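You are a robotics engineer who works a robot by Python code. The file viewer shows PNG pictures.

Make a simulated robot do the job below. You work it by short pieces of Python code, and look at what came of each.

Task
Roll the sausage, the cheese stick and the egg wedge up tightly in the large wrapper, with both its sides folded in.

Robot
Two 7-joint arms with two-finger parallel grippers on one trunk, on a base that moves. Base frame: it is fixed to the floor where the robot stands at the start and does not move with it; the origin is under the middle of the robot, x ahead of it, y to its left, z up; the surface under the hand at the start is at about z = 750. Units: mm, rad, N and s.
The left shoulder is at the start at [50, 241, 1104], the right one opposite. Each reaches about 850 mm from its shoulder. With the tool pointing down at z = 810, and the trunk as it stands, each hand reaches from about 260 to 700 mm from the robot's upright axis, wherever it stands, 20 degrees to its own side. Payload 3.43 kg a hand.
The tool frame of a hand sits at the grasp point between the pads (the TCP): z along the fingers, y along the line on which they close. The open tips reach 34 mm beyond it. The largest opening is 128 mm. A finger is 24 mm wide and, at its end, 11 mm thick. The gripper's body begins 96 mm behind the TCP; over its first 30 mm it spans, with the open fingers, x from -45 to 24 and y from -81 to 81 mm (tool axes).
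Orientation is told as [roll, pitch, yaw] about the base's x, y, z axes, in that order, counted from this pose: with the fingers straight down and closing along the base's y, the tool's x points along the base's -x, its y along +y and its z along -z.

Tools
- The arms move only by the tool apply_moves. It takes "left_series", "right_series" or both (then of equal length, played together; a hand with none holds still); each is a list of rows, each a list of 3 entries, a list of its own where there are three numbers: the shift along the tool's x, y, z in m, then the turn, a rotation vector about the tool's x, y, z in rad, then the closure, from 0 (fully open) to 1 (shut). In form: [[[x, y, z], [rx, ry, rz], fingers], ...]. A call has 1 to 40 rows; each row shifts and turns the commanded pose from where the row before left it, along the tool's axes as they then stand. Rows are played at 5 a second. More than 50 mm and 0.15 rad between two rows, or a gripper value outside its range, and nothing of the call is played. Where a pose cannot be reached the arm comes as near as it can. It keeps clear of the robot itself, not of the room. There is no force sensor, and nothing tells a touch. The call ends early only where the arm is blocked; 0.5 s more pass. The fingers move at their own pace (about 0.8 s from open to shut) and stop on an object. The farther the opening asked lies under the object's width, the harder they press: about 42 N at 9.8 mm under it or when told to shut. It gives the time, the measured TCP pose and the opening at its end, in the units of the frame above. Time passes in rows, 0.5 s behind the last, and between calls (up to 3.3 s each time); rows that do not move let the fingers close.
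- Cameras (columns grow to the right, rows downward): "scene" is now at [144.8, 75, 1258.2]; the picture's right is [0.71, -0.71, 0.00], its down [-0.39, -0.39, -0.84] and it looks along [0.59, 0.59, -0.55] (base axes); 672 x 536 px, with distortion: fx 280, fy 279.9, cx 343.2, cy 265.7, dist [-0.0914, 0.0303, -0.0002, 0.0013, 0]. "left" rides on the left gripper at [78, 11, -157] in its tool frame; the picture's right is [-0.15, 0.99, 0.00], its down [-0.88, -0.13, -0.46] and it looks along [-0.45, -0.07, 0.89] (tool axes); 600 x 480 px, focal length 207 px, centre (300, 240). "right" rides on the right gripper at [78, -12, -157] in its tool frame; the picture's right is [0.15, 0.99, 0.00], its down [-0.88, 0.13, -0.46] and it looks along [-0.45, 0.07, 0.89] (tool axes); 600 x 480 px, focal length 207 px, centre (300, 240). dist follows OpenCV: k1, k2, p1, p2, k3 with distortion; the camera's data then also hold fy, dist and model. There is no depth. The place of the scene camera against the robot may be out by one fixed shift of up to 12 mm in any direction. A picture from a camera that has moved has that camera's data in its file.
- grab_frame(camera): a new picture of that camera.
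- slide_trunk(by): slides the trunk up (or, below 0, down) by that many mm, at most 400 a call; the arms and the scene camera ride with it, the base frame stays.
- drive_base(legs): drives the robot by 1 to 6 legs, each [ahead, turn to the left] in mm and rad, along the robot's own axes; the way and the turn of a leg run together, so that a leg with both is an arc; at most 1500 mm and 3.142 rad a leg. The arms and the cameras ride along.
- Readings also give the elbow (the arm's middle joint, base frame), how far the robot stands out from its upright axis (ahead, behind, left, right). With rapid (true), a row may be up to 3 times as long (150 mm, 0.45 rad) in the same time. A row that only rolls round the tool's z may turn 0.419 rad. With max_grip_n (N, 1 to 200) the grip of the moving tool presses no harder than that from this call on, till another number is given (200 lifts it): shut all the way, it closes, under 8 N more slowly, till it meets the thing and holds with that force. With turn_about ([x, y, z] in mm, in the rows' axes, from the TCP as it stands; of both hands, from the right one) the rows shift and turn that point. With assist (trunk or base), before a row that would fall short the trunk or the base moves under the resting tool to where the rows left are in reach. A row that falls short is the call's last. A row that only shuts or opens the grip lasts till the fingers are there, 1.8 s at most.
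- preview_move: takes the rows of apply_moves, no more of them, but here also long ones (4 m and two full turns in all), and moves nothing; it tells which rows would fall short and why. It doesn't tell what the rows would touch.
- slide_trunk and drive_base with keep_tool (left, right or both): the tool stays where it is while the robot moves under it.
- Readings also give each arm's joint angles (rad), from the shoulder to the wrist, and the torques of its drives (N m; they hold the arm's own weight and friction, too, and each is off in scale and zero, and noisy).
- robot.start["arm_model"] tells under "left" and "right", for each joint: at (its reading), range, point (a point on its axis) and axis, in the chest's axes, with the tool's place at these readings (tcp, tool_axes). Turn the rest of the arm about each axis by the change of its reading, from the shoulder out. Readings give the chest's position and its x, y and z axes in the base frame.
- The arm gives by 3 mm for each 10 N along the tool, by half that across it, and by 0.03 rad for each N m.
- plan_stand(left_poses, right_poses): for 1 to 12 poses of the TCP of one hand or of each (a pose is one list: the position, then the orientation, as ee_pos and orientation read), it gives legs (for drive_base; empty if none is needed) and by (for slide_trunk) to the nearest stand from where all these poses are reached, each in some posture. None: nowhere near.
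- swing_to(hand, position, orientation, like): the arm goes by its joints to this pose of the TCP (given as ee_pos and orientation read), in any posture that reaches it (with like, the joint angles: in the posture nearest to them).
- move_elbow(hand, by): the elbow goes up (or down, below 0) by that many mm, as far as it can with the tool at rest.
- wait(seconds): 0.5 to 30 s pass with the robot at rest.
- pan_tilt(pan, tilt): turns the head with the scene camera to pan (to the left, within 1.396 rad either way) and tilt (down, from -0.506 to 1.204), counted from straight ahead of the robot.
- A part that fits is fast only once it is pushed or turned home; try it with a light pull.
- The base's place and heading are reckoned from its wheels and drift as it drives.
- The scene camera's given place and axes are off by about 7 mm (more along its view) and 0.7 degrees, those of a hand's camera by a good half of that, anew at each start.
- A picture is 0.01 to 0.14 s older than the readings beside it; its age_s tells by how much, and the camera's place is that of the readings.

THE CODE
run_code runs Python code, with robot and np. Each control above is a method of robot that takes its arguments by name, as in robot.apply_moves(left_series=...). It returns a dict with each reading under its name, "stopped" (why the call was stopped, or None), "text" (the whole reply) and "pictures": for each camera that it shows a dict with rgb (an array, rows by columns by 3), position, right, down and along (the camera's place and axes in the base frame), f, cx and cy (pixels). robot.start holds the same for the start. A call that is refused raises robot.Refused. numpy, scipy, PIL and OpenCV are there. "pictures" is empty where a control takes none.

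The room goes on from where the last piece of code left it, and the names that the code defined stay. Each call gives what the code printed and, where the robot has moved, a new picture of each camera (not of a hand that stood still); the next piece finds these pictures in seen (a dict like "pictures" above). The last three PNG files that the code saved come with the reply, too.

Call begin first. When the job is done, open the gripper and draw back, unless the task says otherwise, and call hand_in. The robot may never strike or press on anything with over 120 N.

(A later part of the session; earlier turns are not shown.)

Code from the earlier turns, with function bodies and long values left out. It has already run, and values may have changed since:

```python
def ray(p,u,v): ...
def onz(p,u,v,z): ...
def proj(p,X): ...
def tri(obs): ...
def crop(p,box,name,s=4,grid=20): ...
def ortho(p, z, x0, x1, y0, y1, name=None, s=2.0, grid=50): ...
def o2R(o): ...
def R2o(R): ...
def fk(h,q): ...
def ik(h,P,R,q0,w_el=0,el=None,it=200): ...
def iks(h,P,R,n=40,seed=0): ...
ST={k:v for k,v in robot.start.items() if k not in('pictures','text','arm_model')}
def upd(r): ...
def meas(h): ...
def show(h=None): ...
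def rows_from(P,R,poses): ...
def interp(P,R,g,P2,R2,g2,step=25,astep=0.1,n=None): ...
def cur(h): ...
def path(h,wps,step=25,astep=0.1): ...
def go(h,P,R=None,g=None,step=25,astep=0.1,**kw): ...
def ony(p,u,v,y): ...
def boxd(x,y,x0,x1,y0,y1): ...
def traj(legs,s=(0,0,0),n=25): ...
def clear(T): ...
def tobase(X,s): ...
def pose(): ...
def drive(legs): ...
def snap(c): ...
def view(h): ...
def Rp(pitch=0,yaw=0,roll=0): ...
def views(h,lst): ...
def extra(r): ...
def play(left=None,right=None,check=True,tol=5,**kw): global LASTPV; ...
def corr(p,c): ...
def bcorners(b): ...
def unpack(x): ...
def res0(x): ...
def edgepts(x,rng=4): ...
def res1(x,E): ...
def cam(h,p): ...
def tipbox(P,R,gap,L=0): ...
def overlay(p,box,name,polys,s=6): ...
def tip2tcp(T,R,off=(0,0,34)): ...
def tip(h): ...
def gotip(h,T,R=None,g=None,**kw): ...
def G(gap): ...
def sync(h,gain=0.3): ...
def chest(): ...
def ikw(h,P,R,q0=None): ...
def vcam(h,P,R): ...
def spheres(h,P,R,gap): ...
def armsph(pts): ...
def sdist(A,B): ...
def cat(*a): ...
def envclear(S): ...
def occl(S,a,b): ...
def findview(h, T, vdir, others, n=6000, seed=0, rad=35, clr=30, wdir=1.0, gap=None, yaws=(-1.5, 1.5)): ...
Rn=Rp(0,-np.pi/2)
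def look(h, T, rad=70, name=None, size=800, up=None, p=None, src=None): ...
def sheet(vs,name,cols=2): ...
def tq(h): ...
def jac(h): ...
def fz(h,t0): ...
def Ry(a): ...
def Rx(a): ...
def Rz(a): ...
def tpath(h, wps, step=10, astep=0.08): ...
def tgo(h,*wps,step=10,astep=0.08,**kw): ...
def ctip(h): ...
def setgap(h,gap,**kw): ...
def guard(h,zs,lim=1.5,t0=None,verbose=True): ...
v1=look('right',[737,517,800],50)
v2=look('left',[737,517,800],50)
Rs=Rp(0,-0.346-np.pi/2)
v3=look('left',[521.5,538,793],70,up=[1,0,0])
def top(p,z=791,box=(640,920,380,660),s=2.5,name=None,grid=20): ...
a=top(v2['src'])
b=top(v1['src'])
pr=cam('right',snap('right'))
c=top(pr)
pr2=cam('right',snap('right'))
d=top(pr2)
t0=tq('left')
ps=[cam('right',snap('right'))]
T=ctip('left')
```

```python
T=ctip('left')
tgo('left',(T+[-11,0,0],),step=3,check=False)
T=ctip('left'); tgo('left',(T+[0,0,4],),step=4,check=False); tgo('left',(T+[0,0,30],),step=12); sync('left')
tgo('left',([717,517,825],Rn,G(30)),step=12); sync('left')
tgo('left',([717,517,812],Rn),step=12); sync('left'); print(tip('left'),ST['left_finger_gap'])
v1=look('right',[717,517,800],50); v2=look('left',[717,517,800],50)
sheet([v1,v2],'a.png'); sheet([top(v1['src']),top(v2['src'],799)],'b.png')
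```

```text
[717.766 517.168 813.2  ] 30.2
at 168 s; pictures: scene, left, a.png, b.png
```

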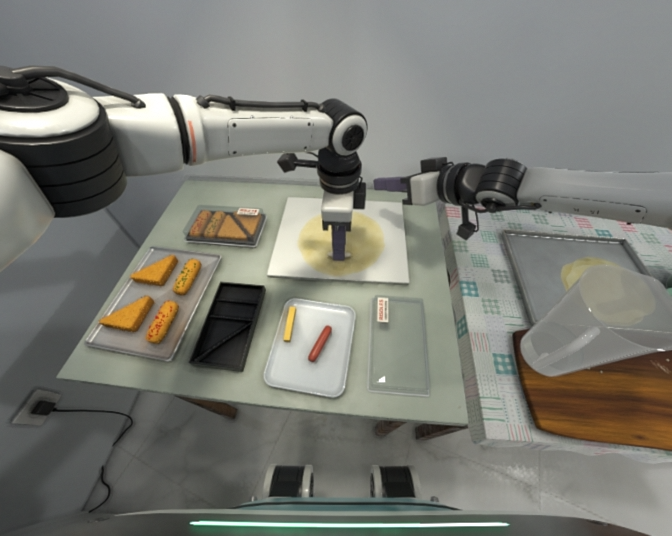

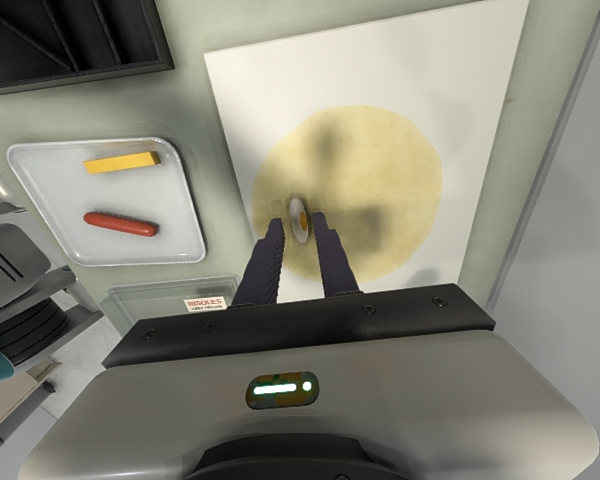

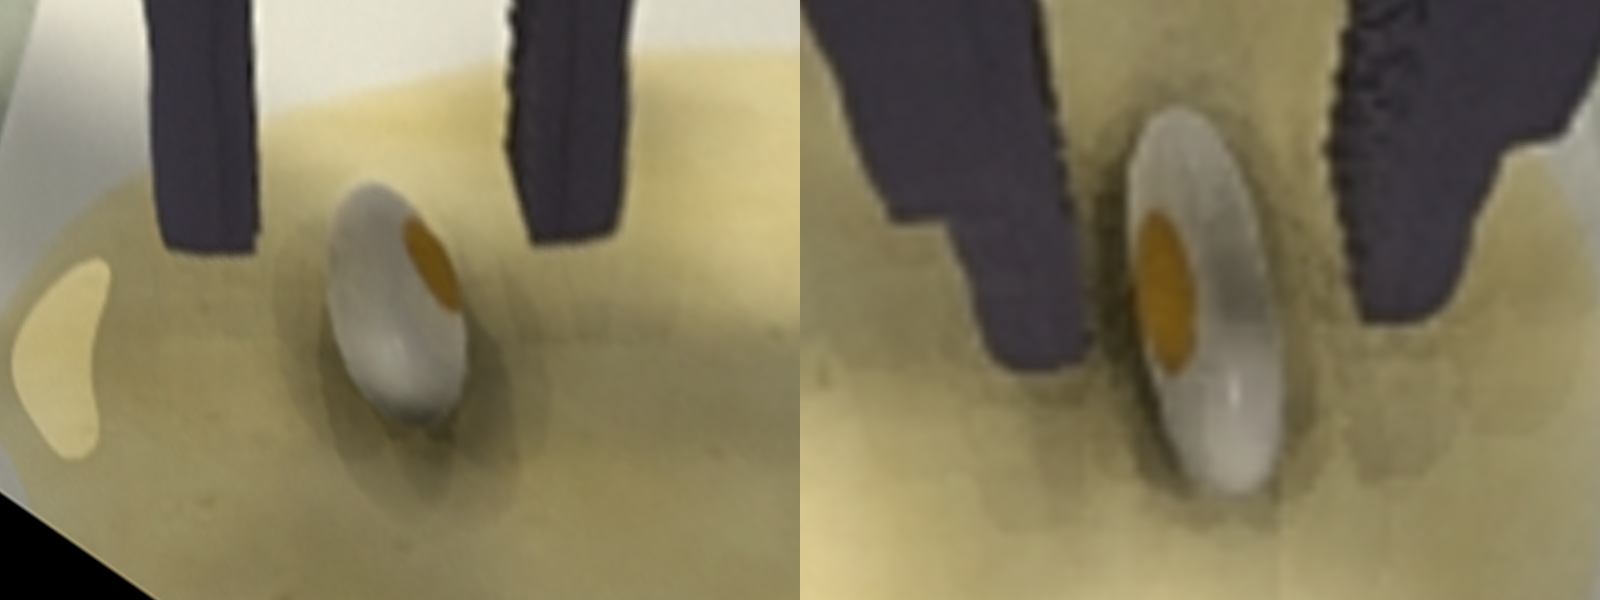

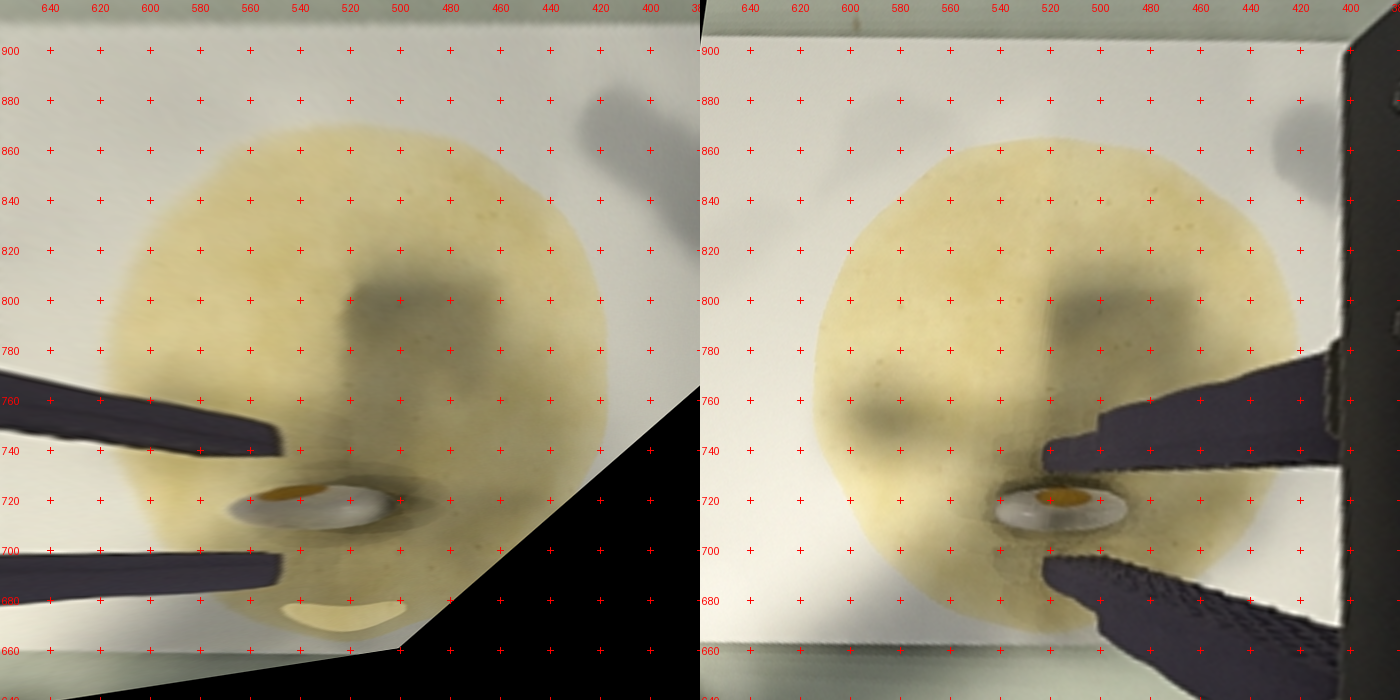

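```python
tgo('left',([717,516,797.5],Rn),step=6); print(tip('left'))
go('left',None,None,1.0,max_grip_n=4,check=False); upd(robot.wait(seconds=0.6)); print(ST['left_finger_gap'],tip('left'))
vs=[look('right',[727,517,800],70)]
tgo('left',([717,516,803],),([738,517,803],),([738,517,798.5],),step=5); print(tip('left'))
vs.append(look('right',[727,517,800],70))
setgap('left',26); upd(robot.wait(seconds=0.5)); print(ST['left_finger_gap'])
vs.append(look('right',[727,517,800],70))
tgo('left',([738,517,835],),step=10); sync('left')
vs.append(look('right',[727,517,800],70))
sheet(vs,'a.png')
sheet([top(vs[-1]['src']),top(cam('left',snap('left')),799)],'b.png')
```

```text
[718.534 515.368 798.   ]
14.8 [718.534 515.268 798.   ]
[737.866 516.568 798.5  ]
25.8
at 176 s; pictures: scene, left, a.png, b.png
```

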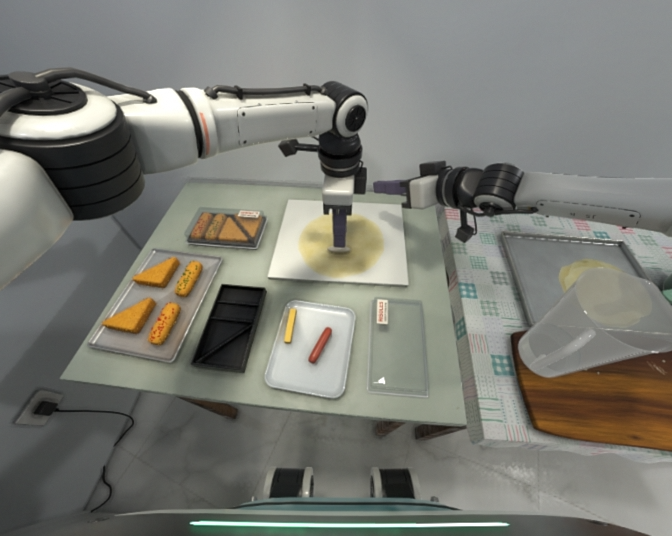

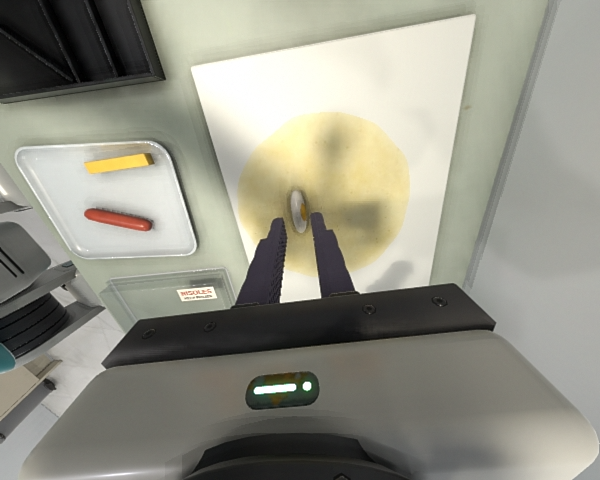

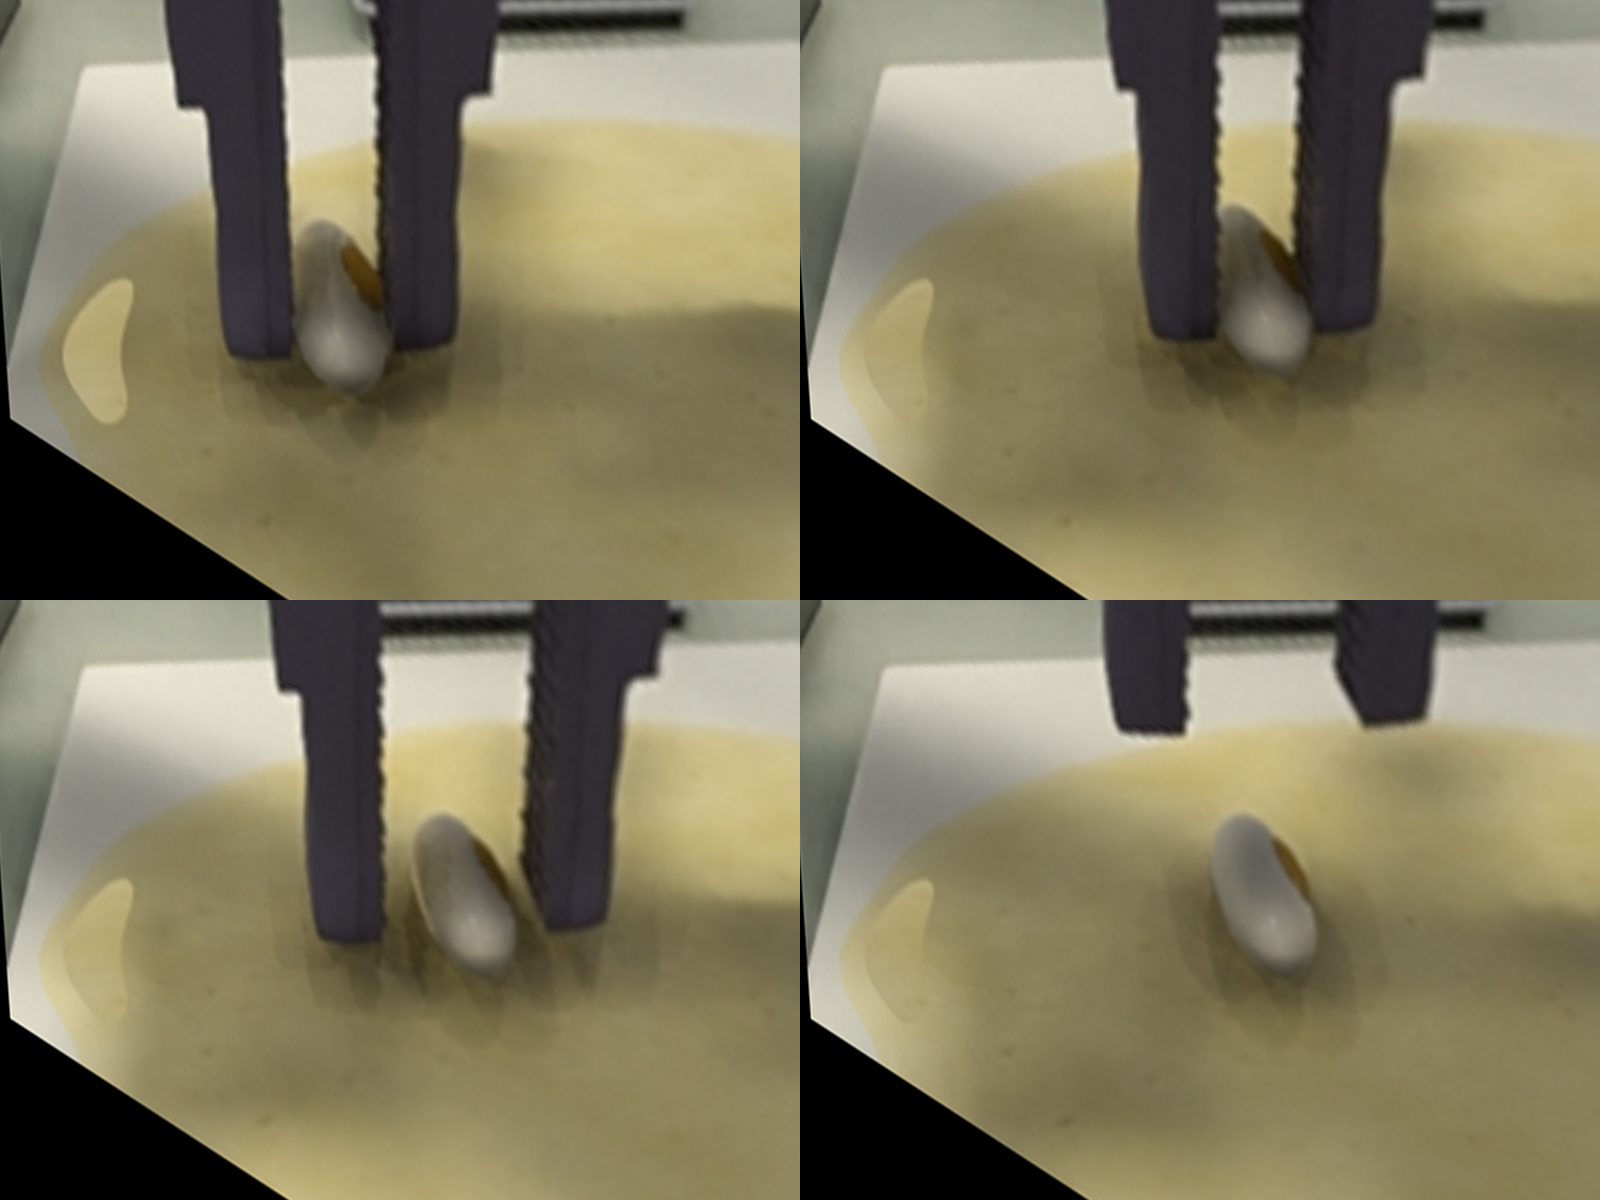

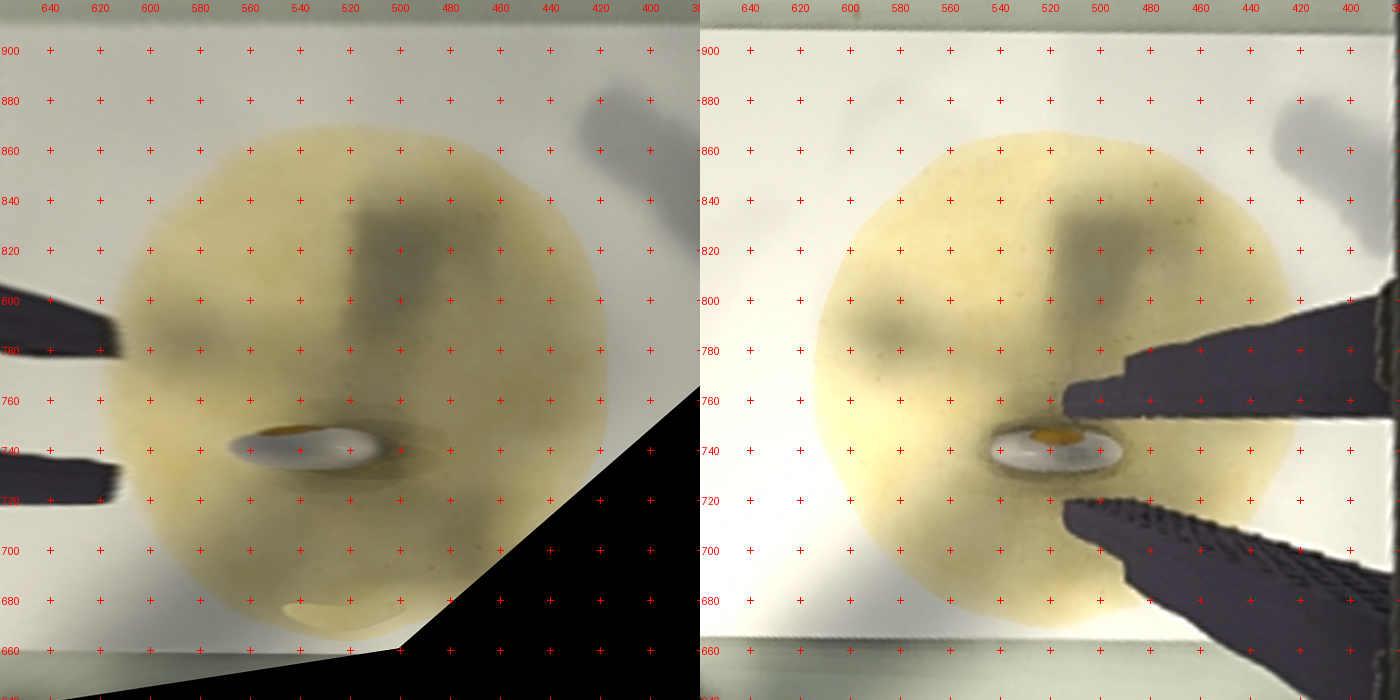

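```python
Rs=Rp(0,-0.36-np.pi/2)
tgo('left',([521,538.3,835],Rs,G(86)),step=25,max_grip_n=200); sync('left')
tgo('left',([521,538.3,800],Rs),step=12); sync('left'); t0=tq('left')
guard('left',[794,790.5,788.5],lim=2,t0=t0)
v1=look('left',[521.5,538,793],70,up=[1,0,0])
go('left',None,None,1.0,max_grip_n=5,check=False); upd(robot.wait(seconds=0.6)); print(ST['left_finger_gap'],tip('left'))
T=ctip('left'); tgo('left',(T+[0,0,10],),step=5); tgo('left',(T+[10,0,45],),step=12); print(ST['left_finger_gap'])
v2=look('left',tip('left'),70,up=[1,0,0])
sheet([v1,v2],'a.png')
```

```text
guard [(794.0, 794.4, -1.2), (790.5, 790.0, -0.3), (788.5, 787.9, 0.2)]
71.9 [520.776 537.665 787.9  ]
71.9
at 186 s; pictures: scene, left, a.png
```

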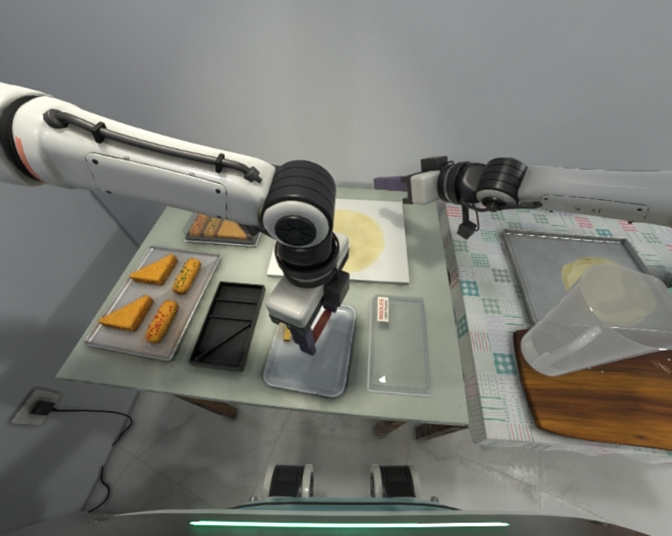

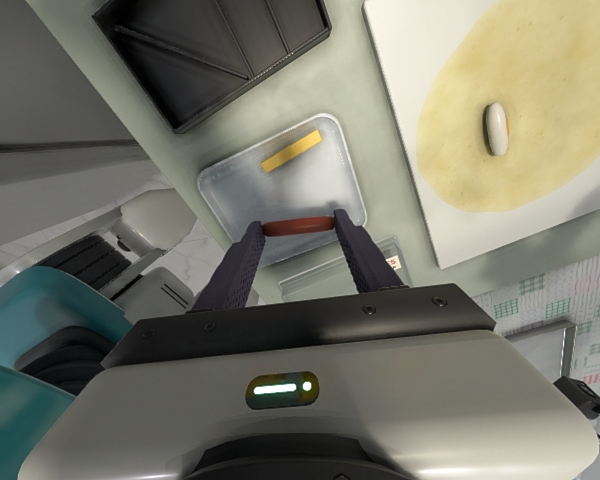

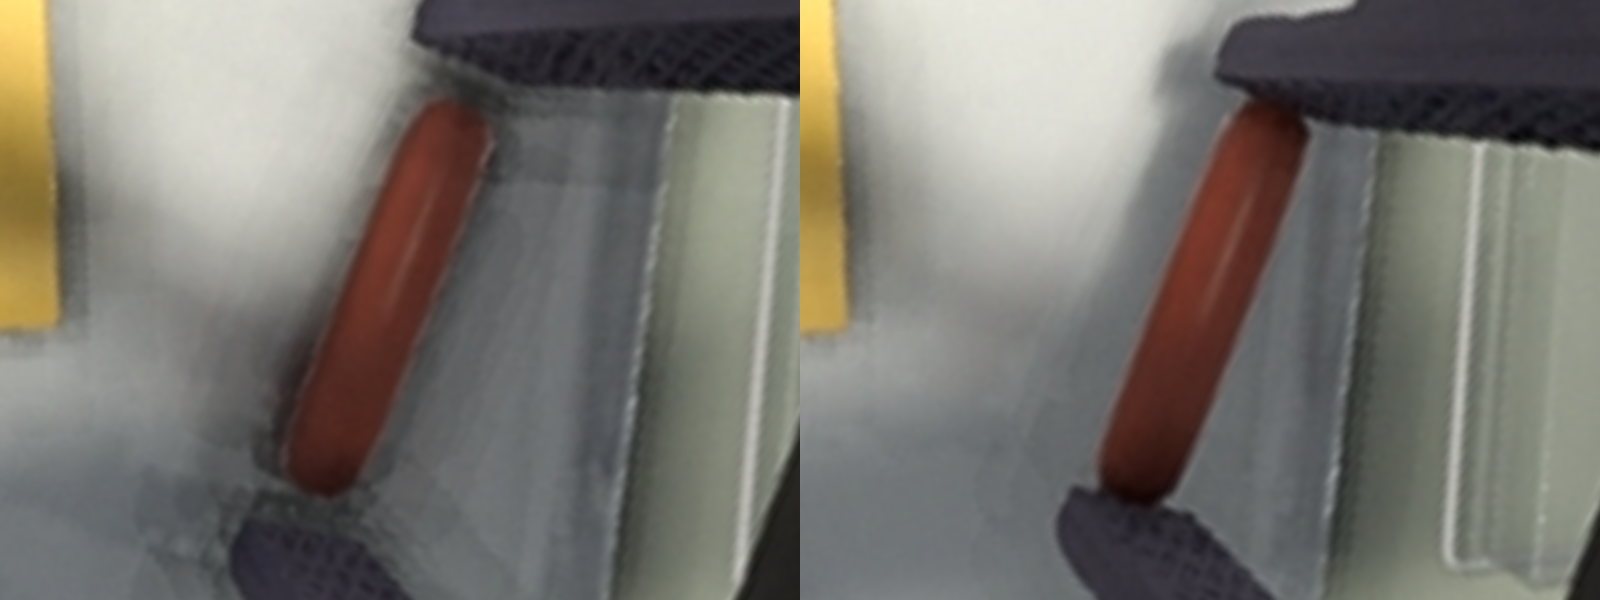

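```python
Rq=Rp(-0.08)
tgo('left',([650,530,850],Rp(0,-0.9)),([760,517,835],Rq),step=20,astep=0.12); sync('left'); show('left')
tgo('left',([760,517,801],Rq),step=8); sync('left'); print(tip('left'))
v1=look('right',[750,517,800],50); v2=look('left',[750,517,800],60)
sheet([v1,v2],'a.png'); top(v2['src'],801,(700,800,460,570),6,'b.png',10)
```

```text
left [756.6, 516.6, 867.3] [-0.006, -0.083, 0.004] gap 71.9 elb [525.9, 719.4, 1165.4] q [1.55, -0.002, -1.834, 0.89, 1.663, -1.293, 0.845]
[759.983 517.499 801.206]
at 191 s; pictures: scene, left, a.png, b.png
```

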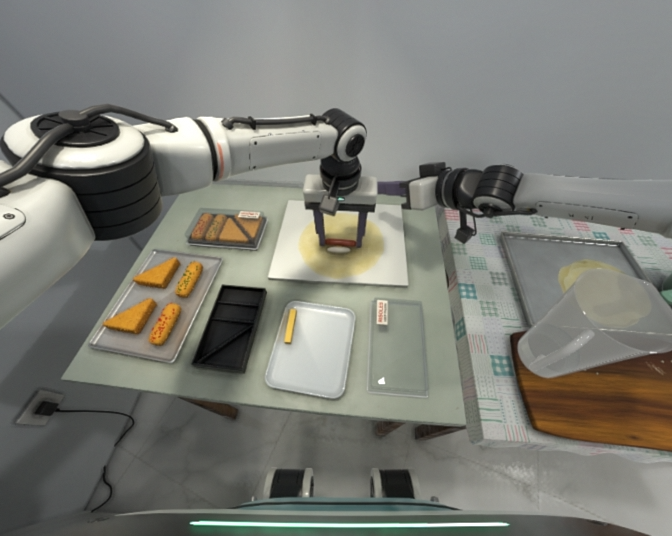

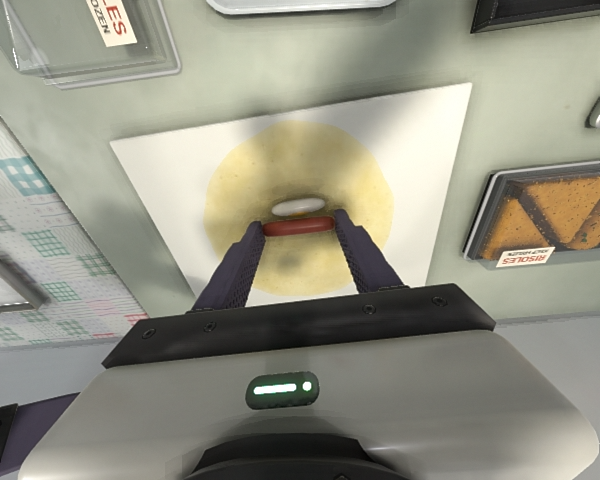

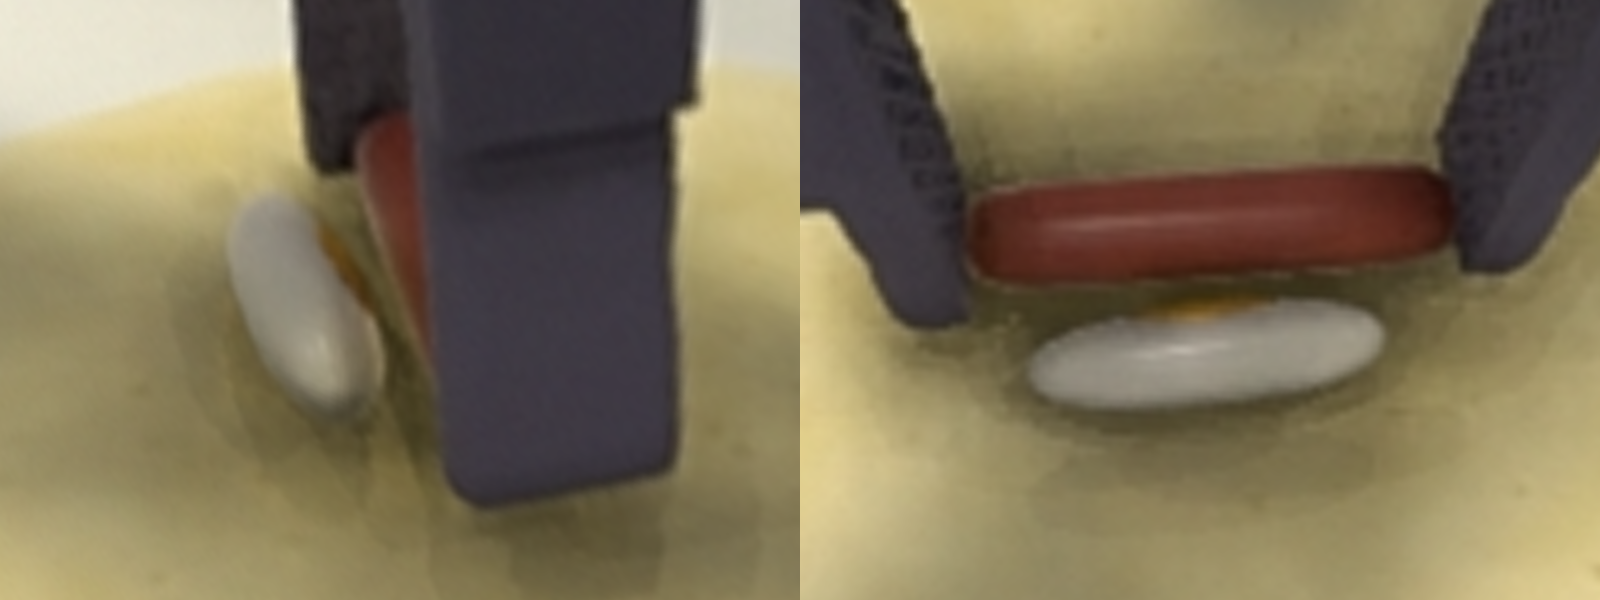

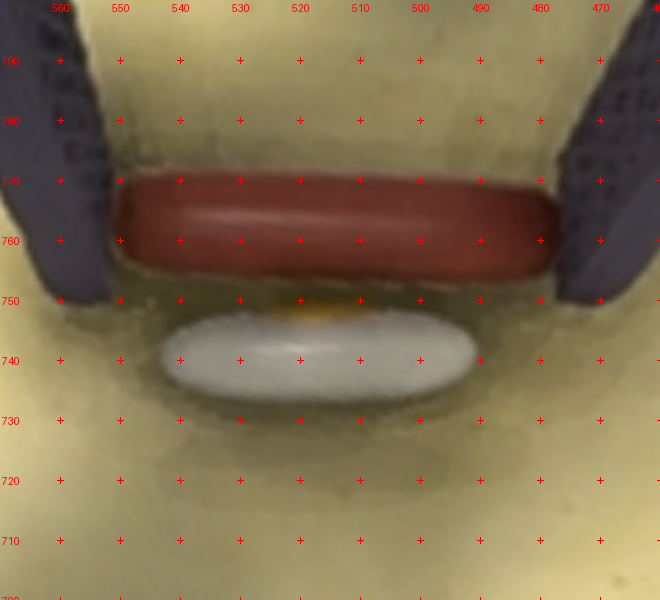

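```python
Rq=Rp(-0.08,0.035)
tgo('left',([760,518.5,798],Rq),([756.5,518.5,797.5],Rq),step=2); print(tip('left'))
v0=look('right',[750,517,800],50)
setgap('left',84); upd(robot.wait(seconds=0.5)); print(ST['left_finger_gap'])
tgo('left',([756.5,518.5,835],),step=10); sync('left')
v1=look('right',[750,517,800],50); v2=look('left',[750,517,800],60)
sheet([v0,v1,v2],'a.png'); sheet([top(v2['src'],799,(700,800,460,570),6,None,10),top(v2['src'])],'b.png')
```

```text
[757.211 518.431 796.709]
84.5
at 195 s; pictures: scene, left, a.png, b.png
```

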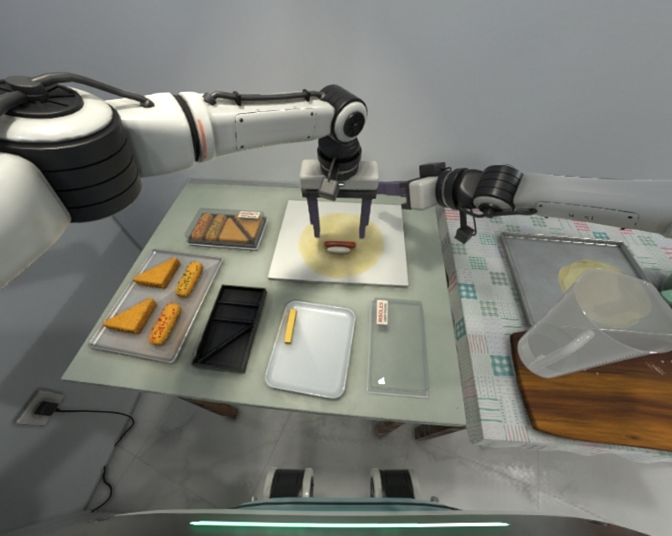

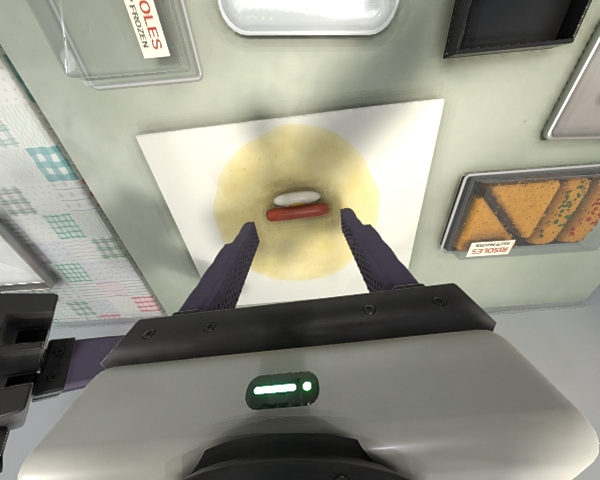

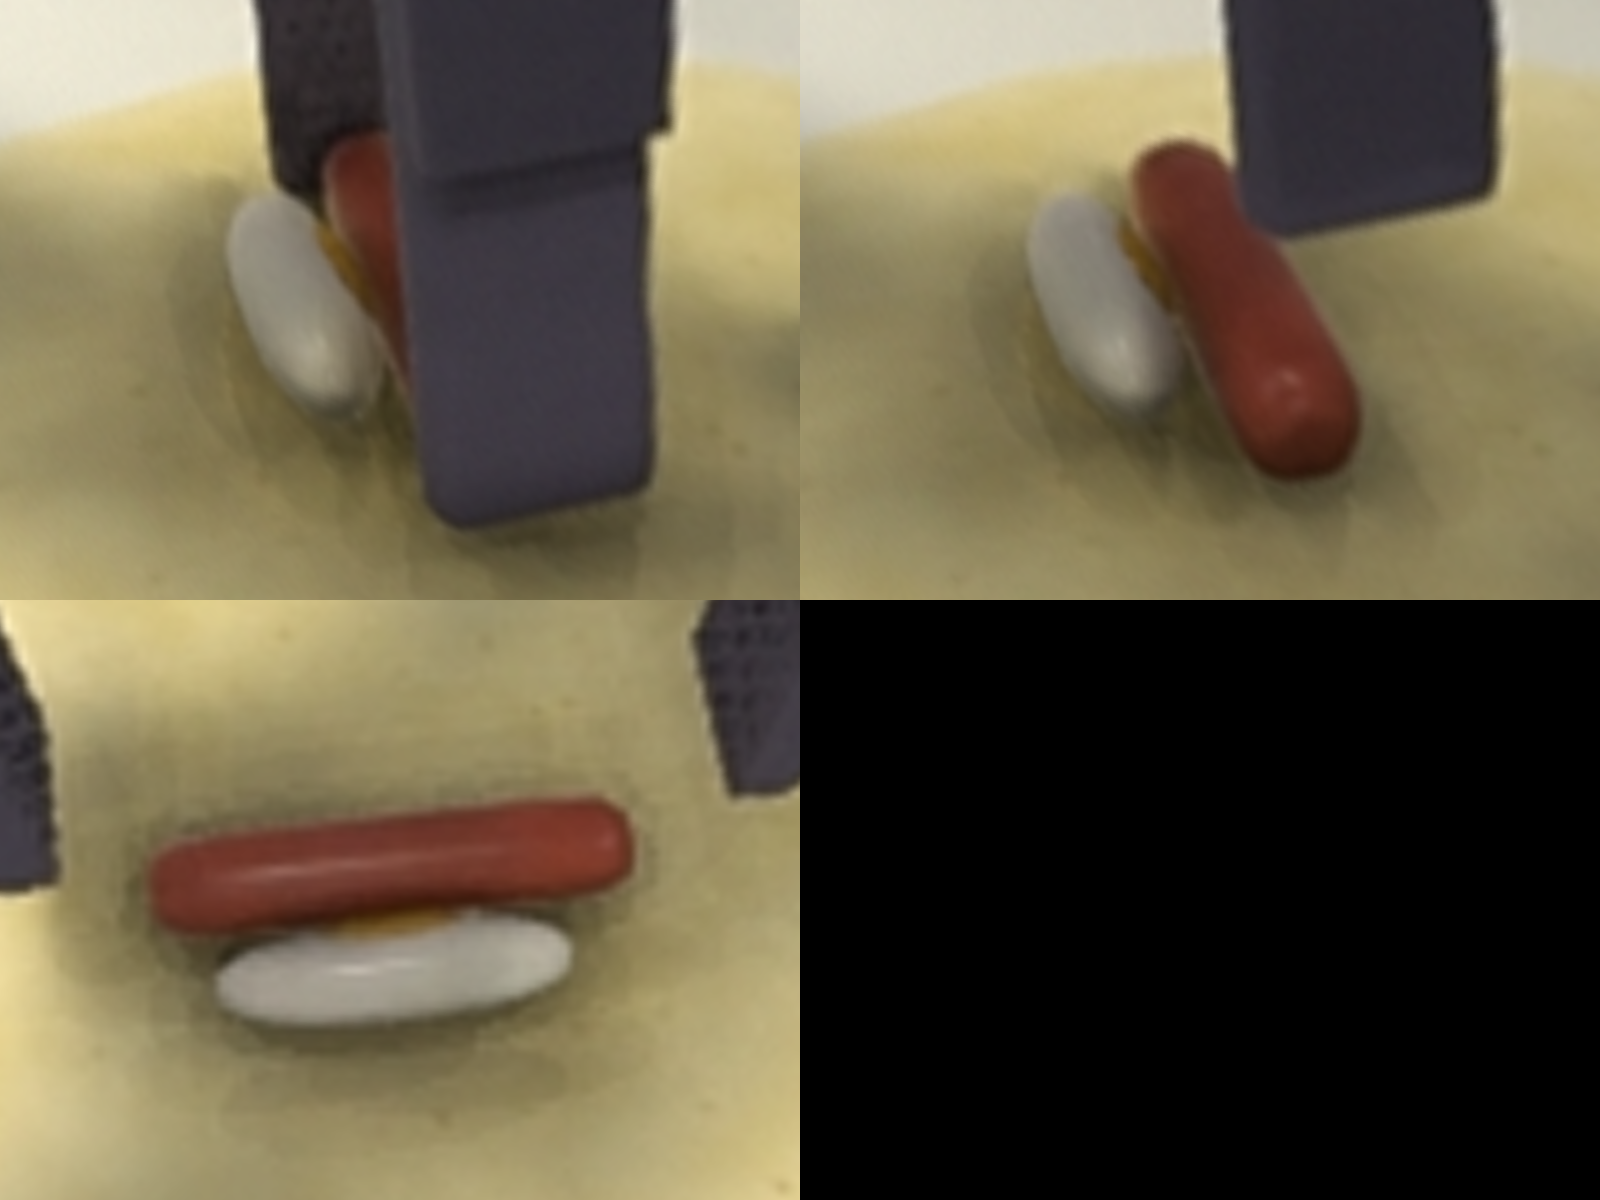

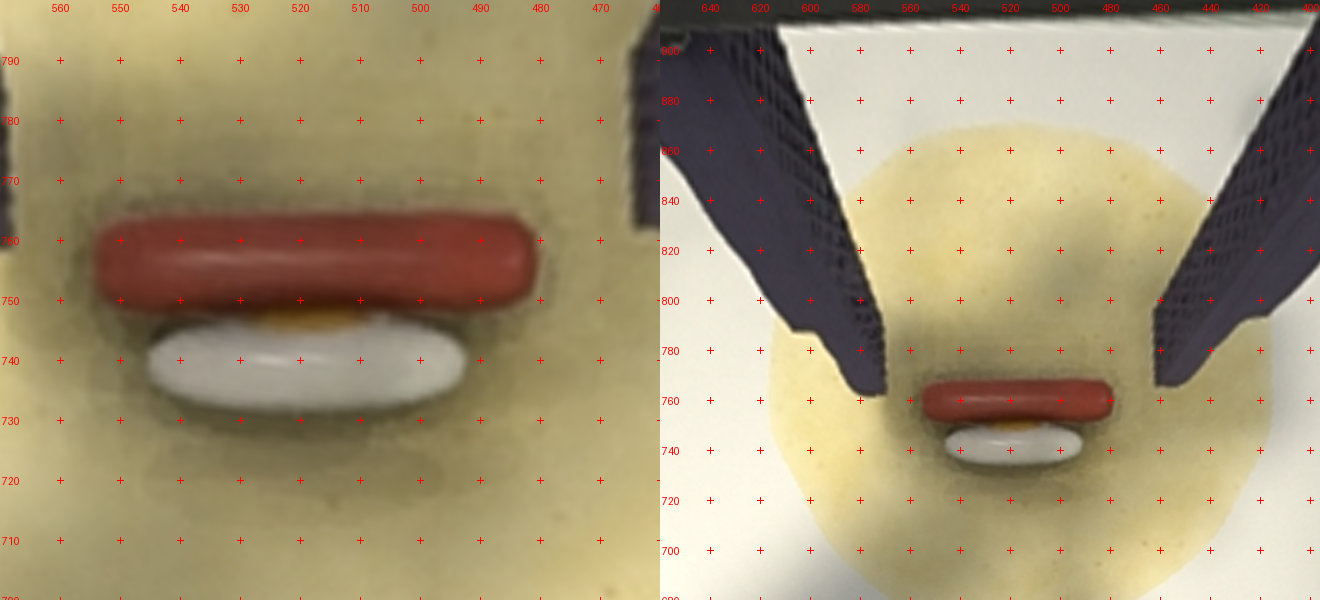

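```python
Rc_=Rp(0,-0.015)
tgo('left',([555.5,598,835],Rc_,G(21)),step=25,max_grip_n=200); sync('left')
tgo('left',([555.5,598,802],Rc_),step=12); sync('left'); t0=tq('left'); print(ST['left_finger_gap'],tip('left'))
v1=look('left',[555,599,795],55,up=[1,0,0])
guard('left',[797,795.5,794.3],lim=2,t0=t0)
tgo('left',([555.5,590,794],),([555.5,581,793],),step=3,check=False)
v2=look('left',[555,590,795],55,up=[1,0,0])
sheet([v1,v2],'a.png'); top(v2['src'],795,(500,610,540,640),6,'b.png',10)
```

```text
21.6 [556.564 599.102 802.3  ]
guard [(797.0, 797.2, -0.0), (795.5, 797.1, 0.2), (794.3, 794.5, 0.0)]
at 202 s; pictures: scene, left, a.png, b.png
```

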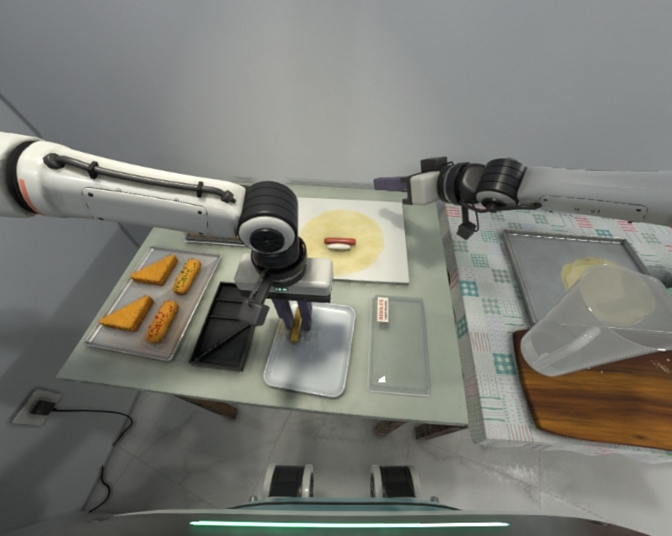

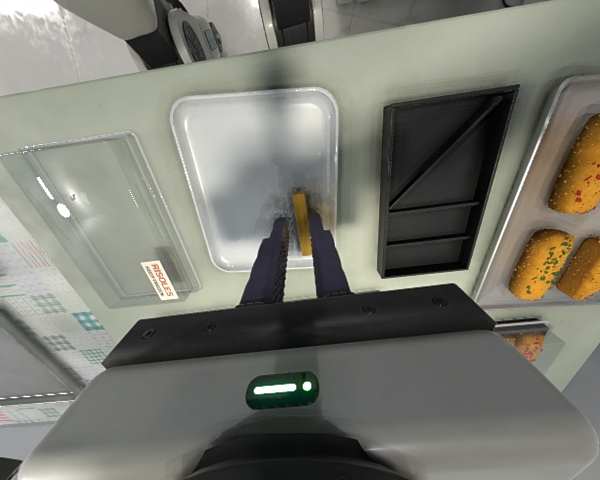

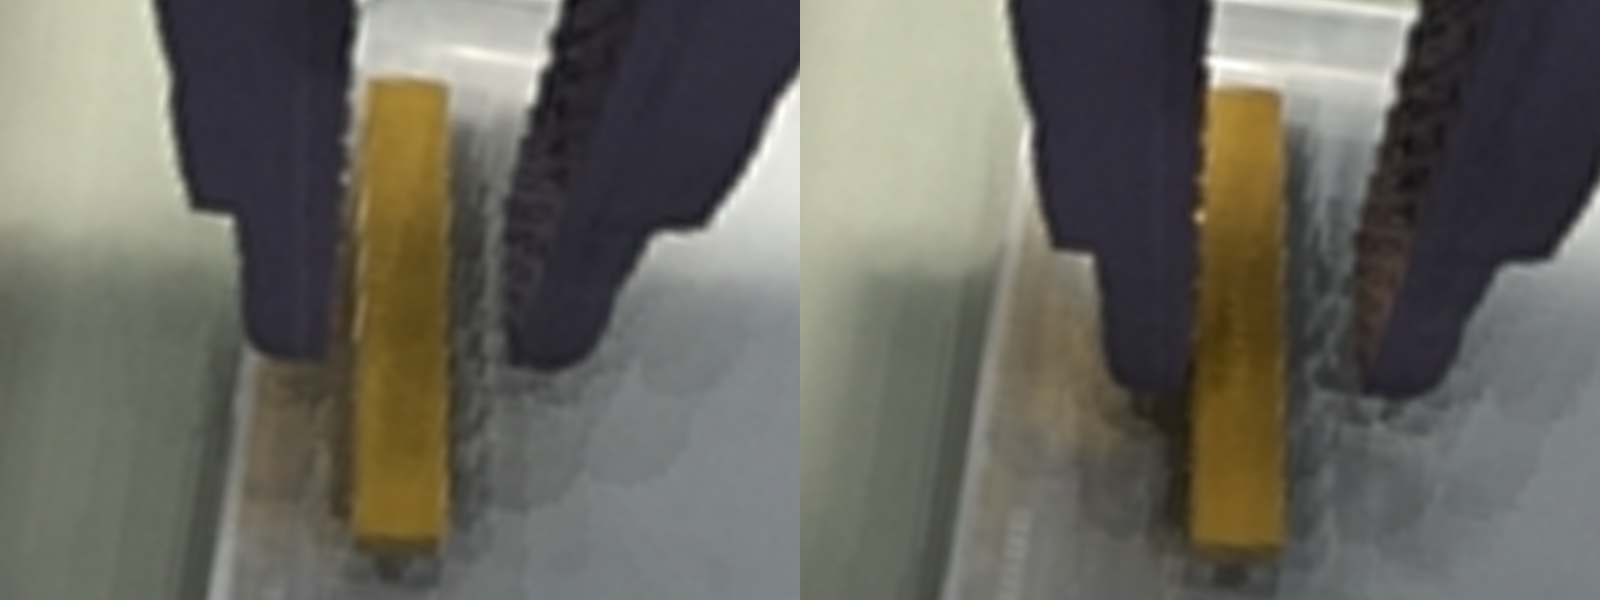

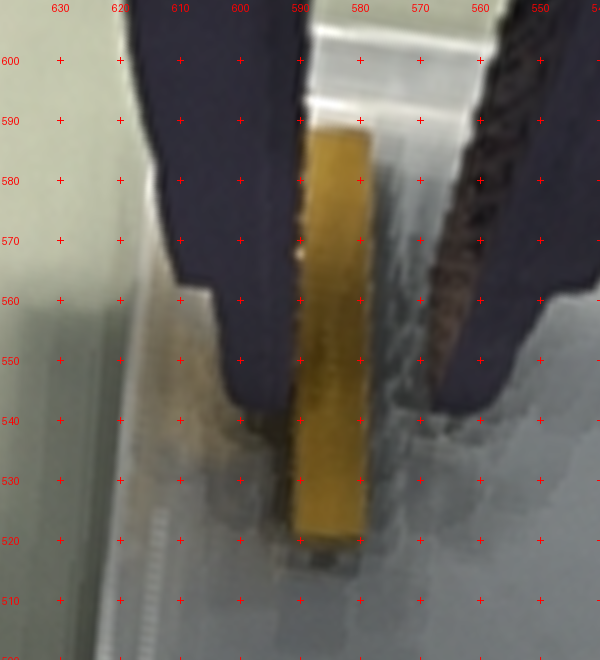

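```python
tgo('left',([555,585.5,793],),([555,585.5,790.5],),step=3,check=False)
go('left',None,None,1.0,max_grip_n=4,check=False); upd(robot.wait(seconds=0.6)); print(ST['left_finger_gap'],tip('left'))
T=ctip('left'); tgo('left',(T+[0,0,10],),step=5); tgo('left',(T+[10,0,50],),step=12); print(ST['left_finger_gap'])
tgo('left',([650,550,855],Rp(0,-0.8)),([748,517.5,845],Rn),step=20,astep=0.12); sync('left'); show('left')
tgo('left',([748,517.5,819],Rn),step=8); sync('left'); print(tip('left'))
v1=look('right',[750,517,810],50); v2=look('left',[750,517,810],55)
sheet([v1,v2],'a.png'); top(v2['src'],815,(700,800,460,570),6,'b.png',10)
```

```text
11.8 [554.264 586.102 788.9  ]
11.8
left [746.8, 516.7, 878.1] [-0.001, -0.001, -1.572] gap 11.8 elb [521.3, 713.2, 1162.6] q [1.501, -0.026, -1.735, 0.812, 1.632, -1.405, -0.785]
[748.334 517.366 819.6  ]
at 212 s; pictures: scene, left, a.png, b.png
```

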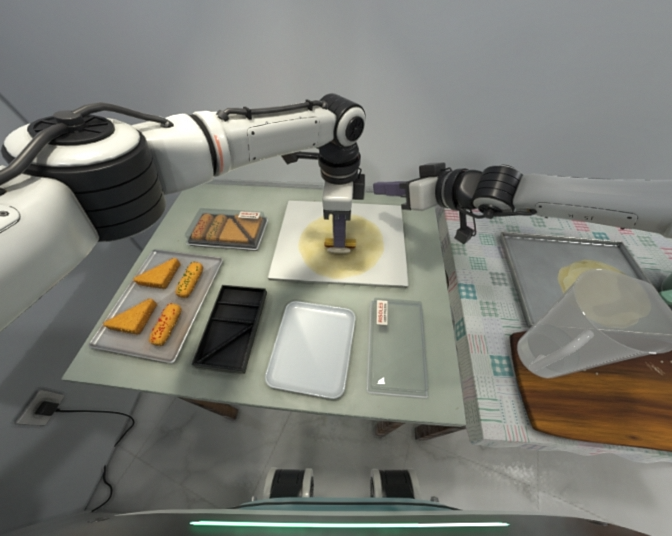

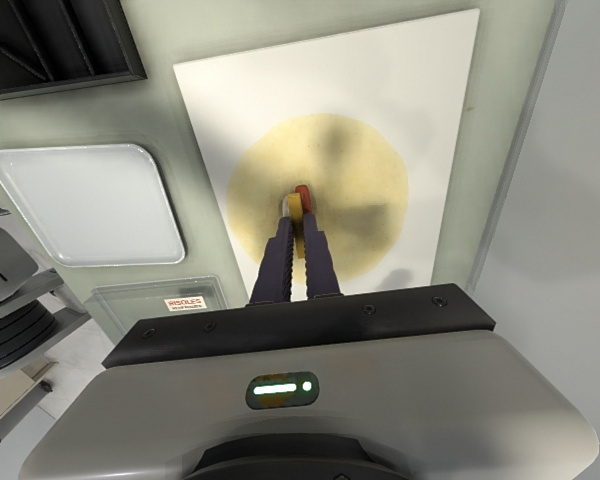

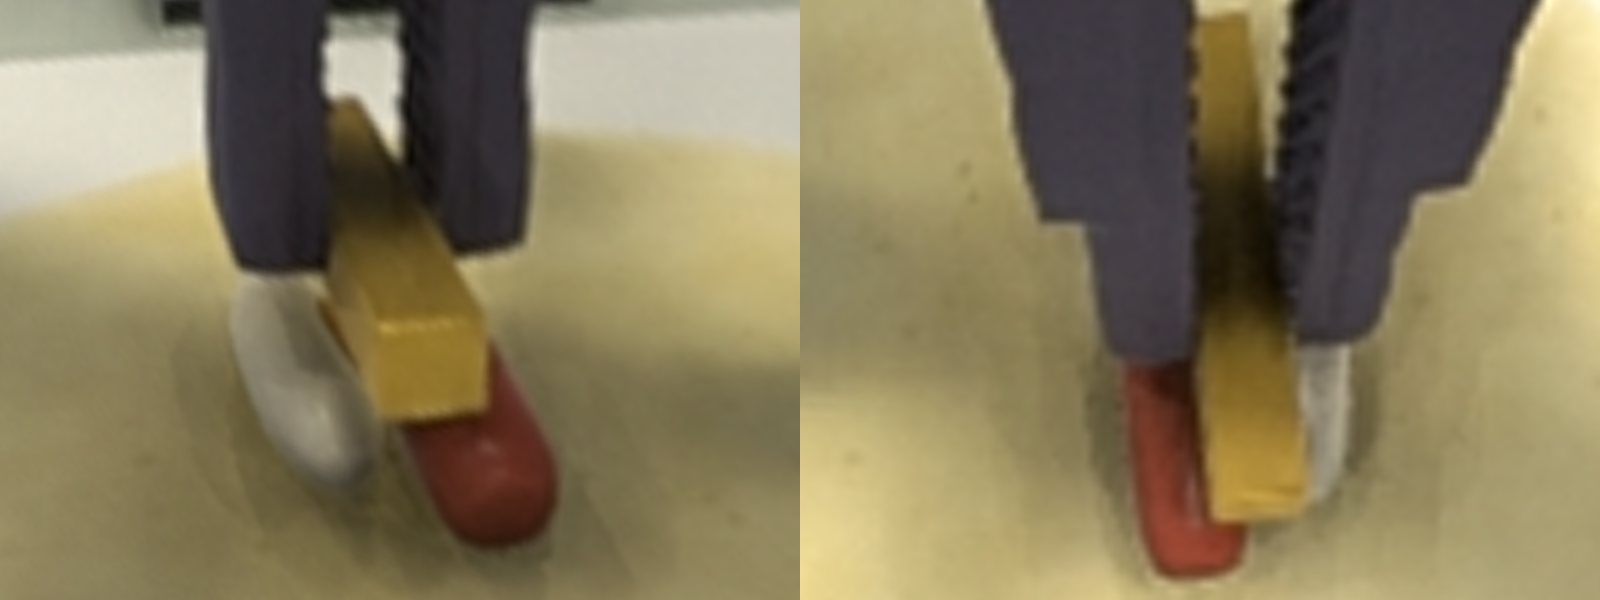

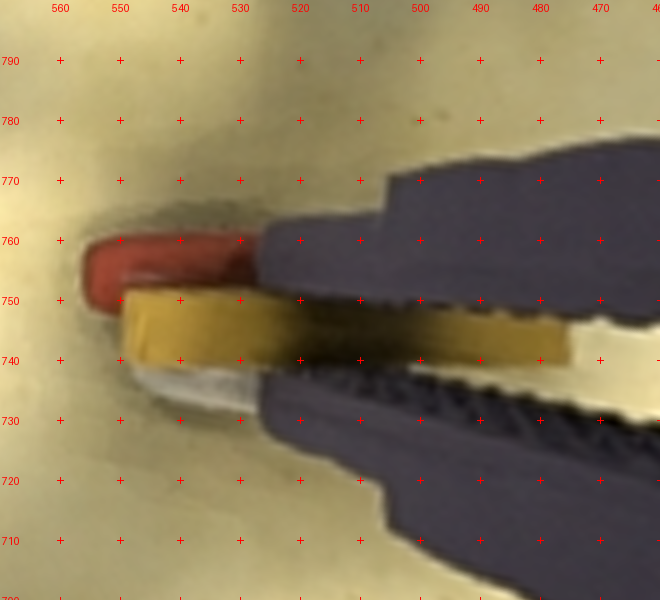

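```python
tgo('left',([748,519,816],Rn),step=3); t0=tq('left'); print(tip('left'))
vs=[look('right',[750,517,810],45)]
tgo('left',([748,519,813.8],Rn),step=3,check=False); print(tip('left'),fz('left',t0))
vs.append(look('right',[750,517,810],45))
setgap('left',21); upd(robot.wait(seconds=0.5)); print(ST['left_finger_gap'])
vs.append(look('right',[750,517,810],45))
tgo('left',([748,519,850],),step=8); sync('left')
vs.append(look('right',[750,517,810],45))
sheet(vs,'a.png'); pl=cam('left',snap('left')); sheet([top(pl,808,(700,800,460,570),6,None,10),top(pl)],'b.png')
```

```text
[746.734 520.366 817.   ]
[747.566 519.666 813.4  ] 0.2988715878216422
20.9
at 216 s; pictures: scene, left, a.png, b.png
```

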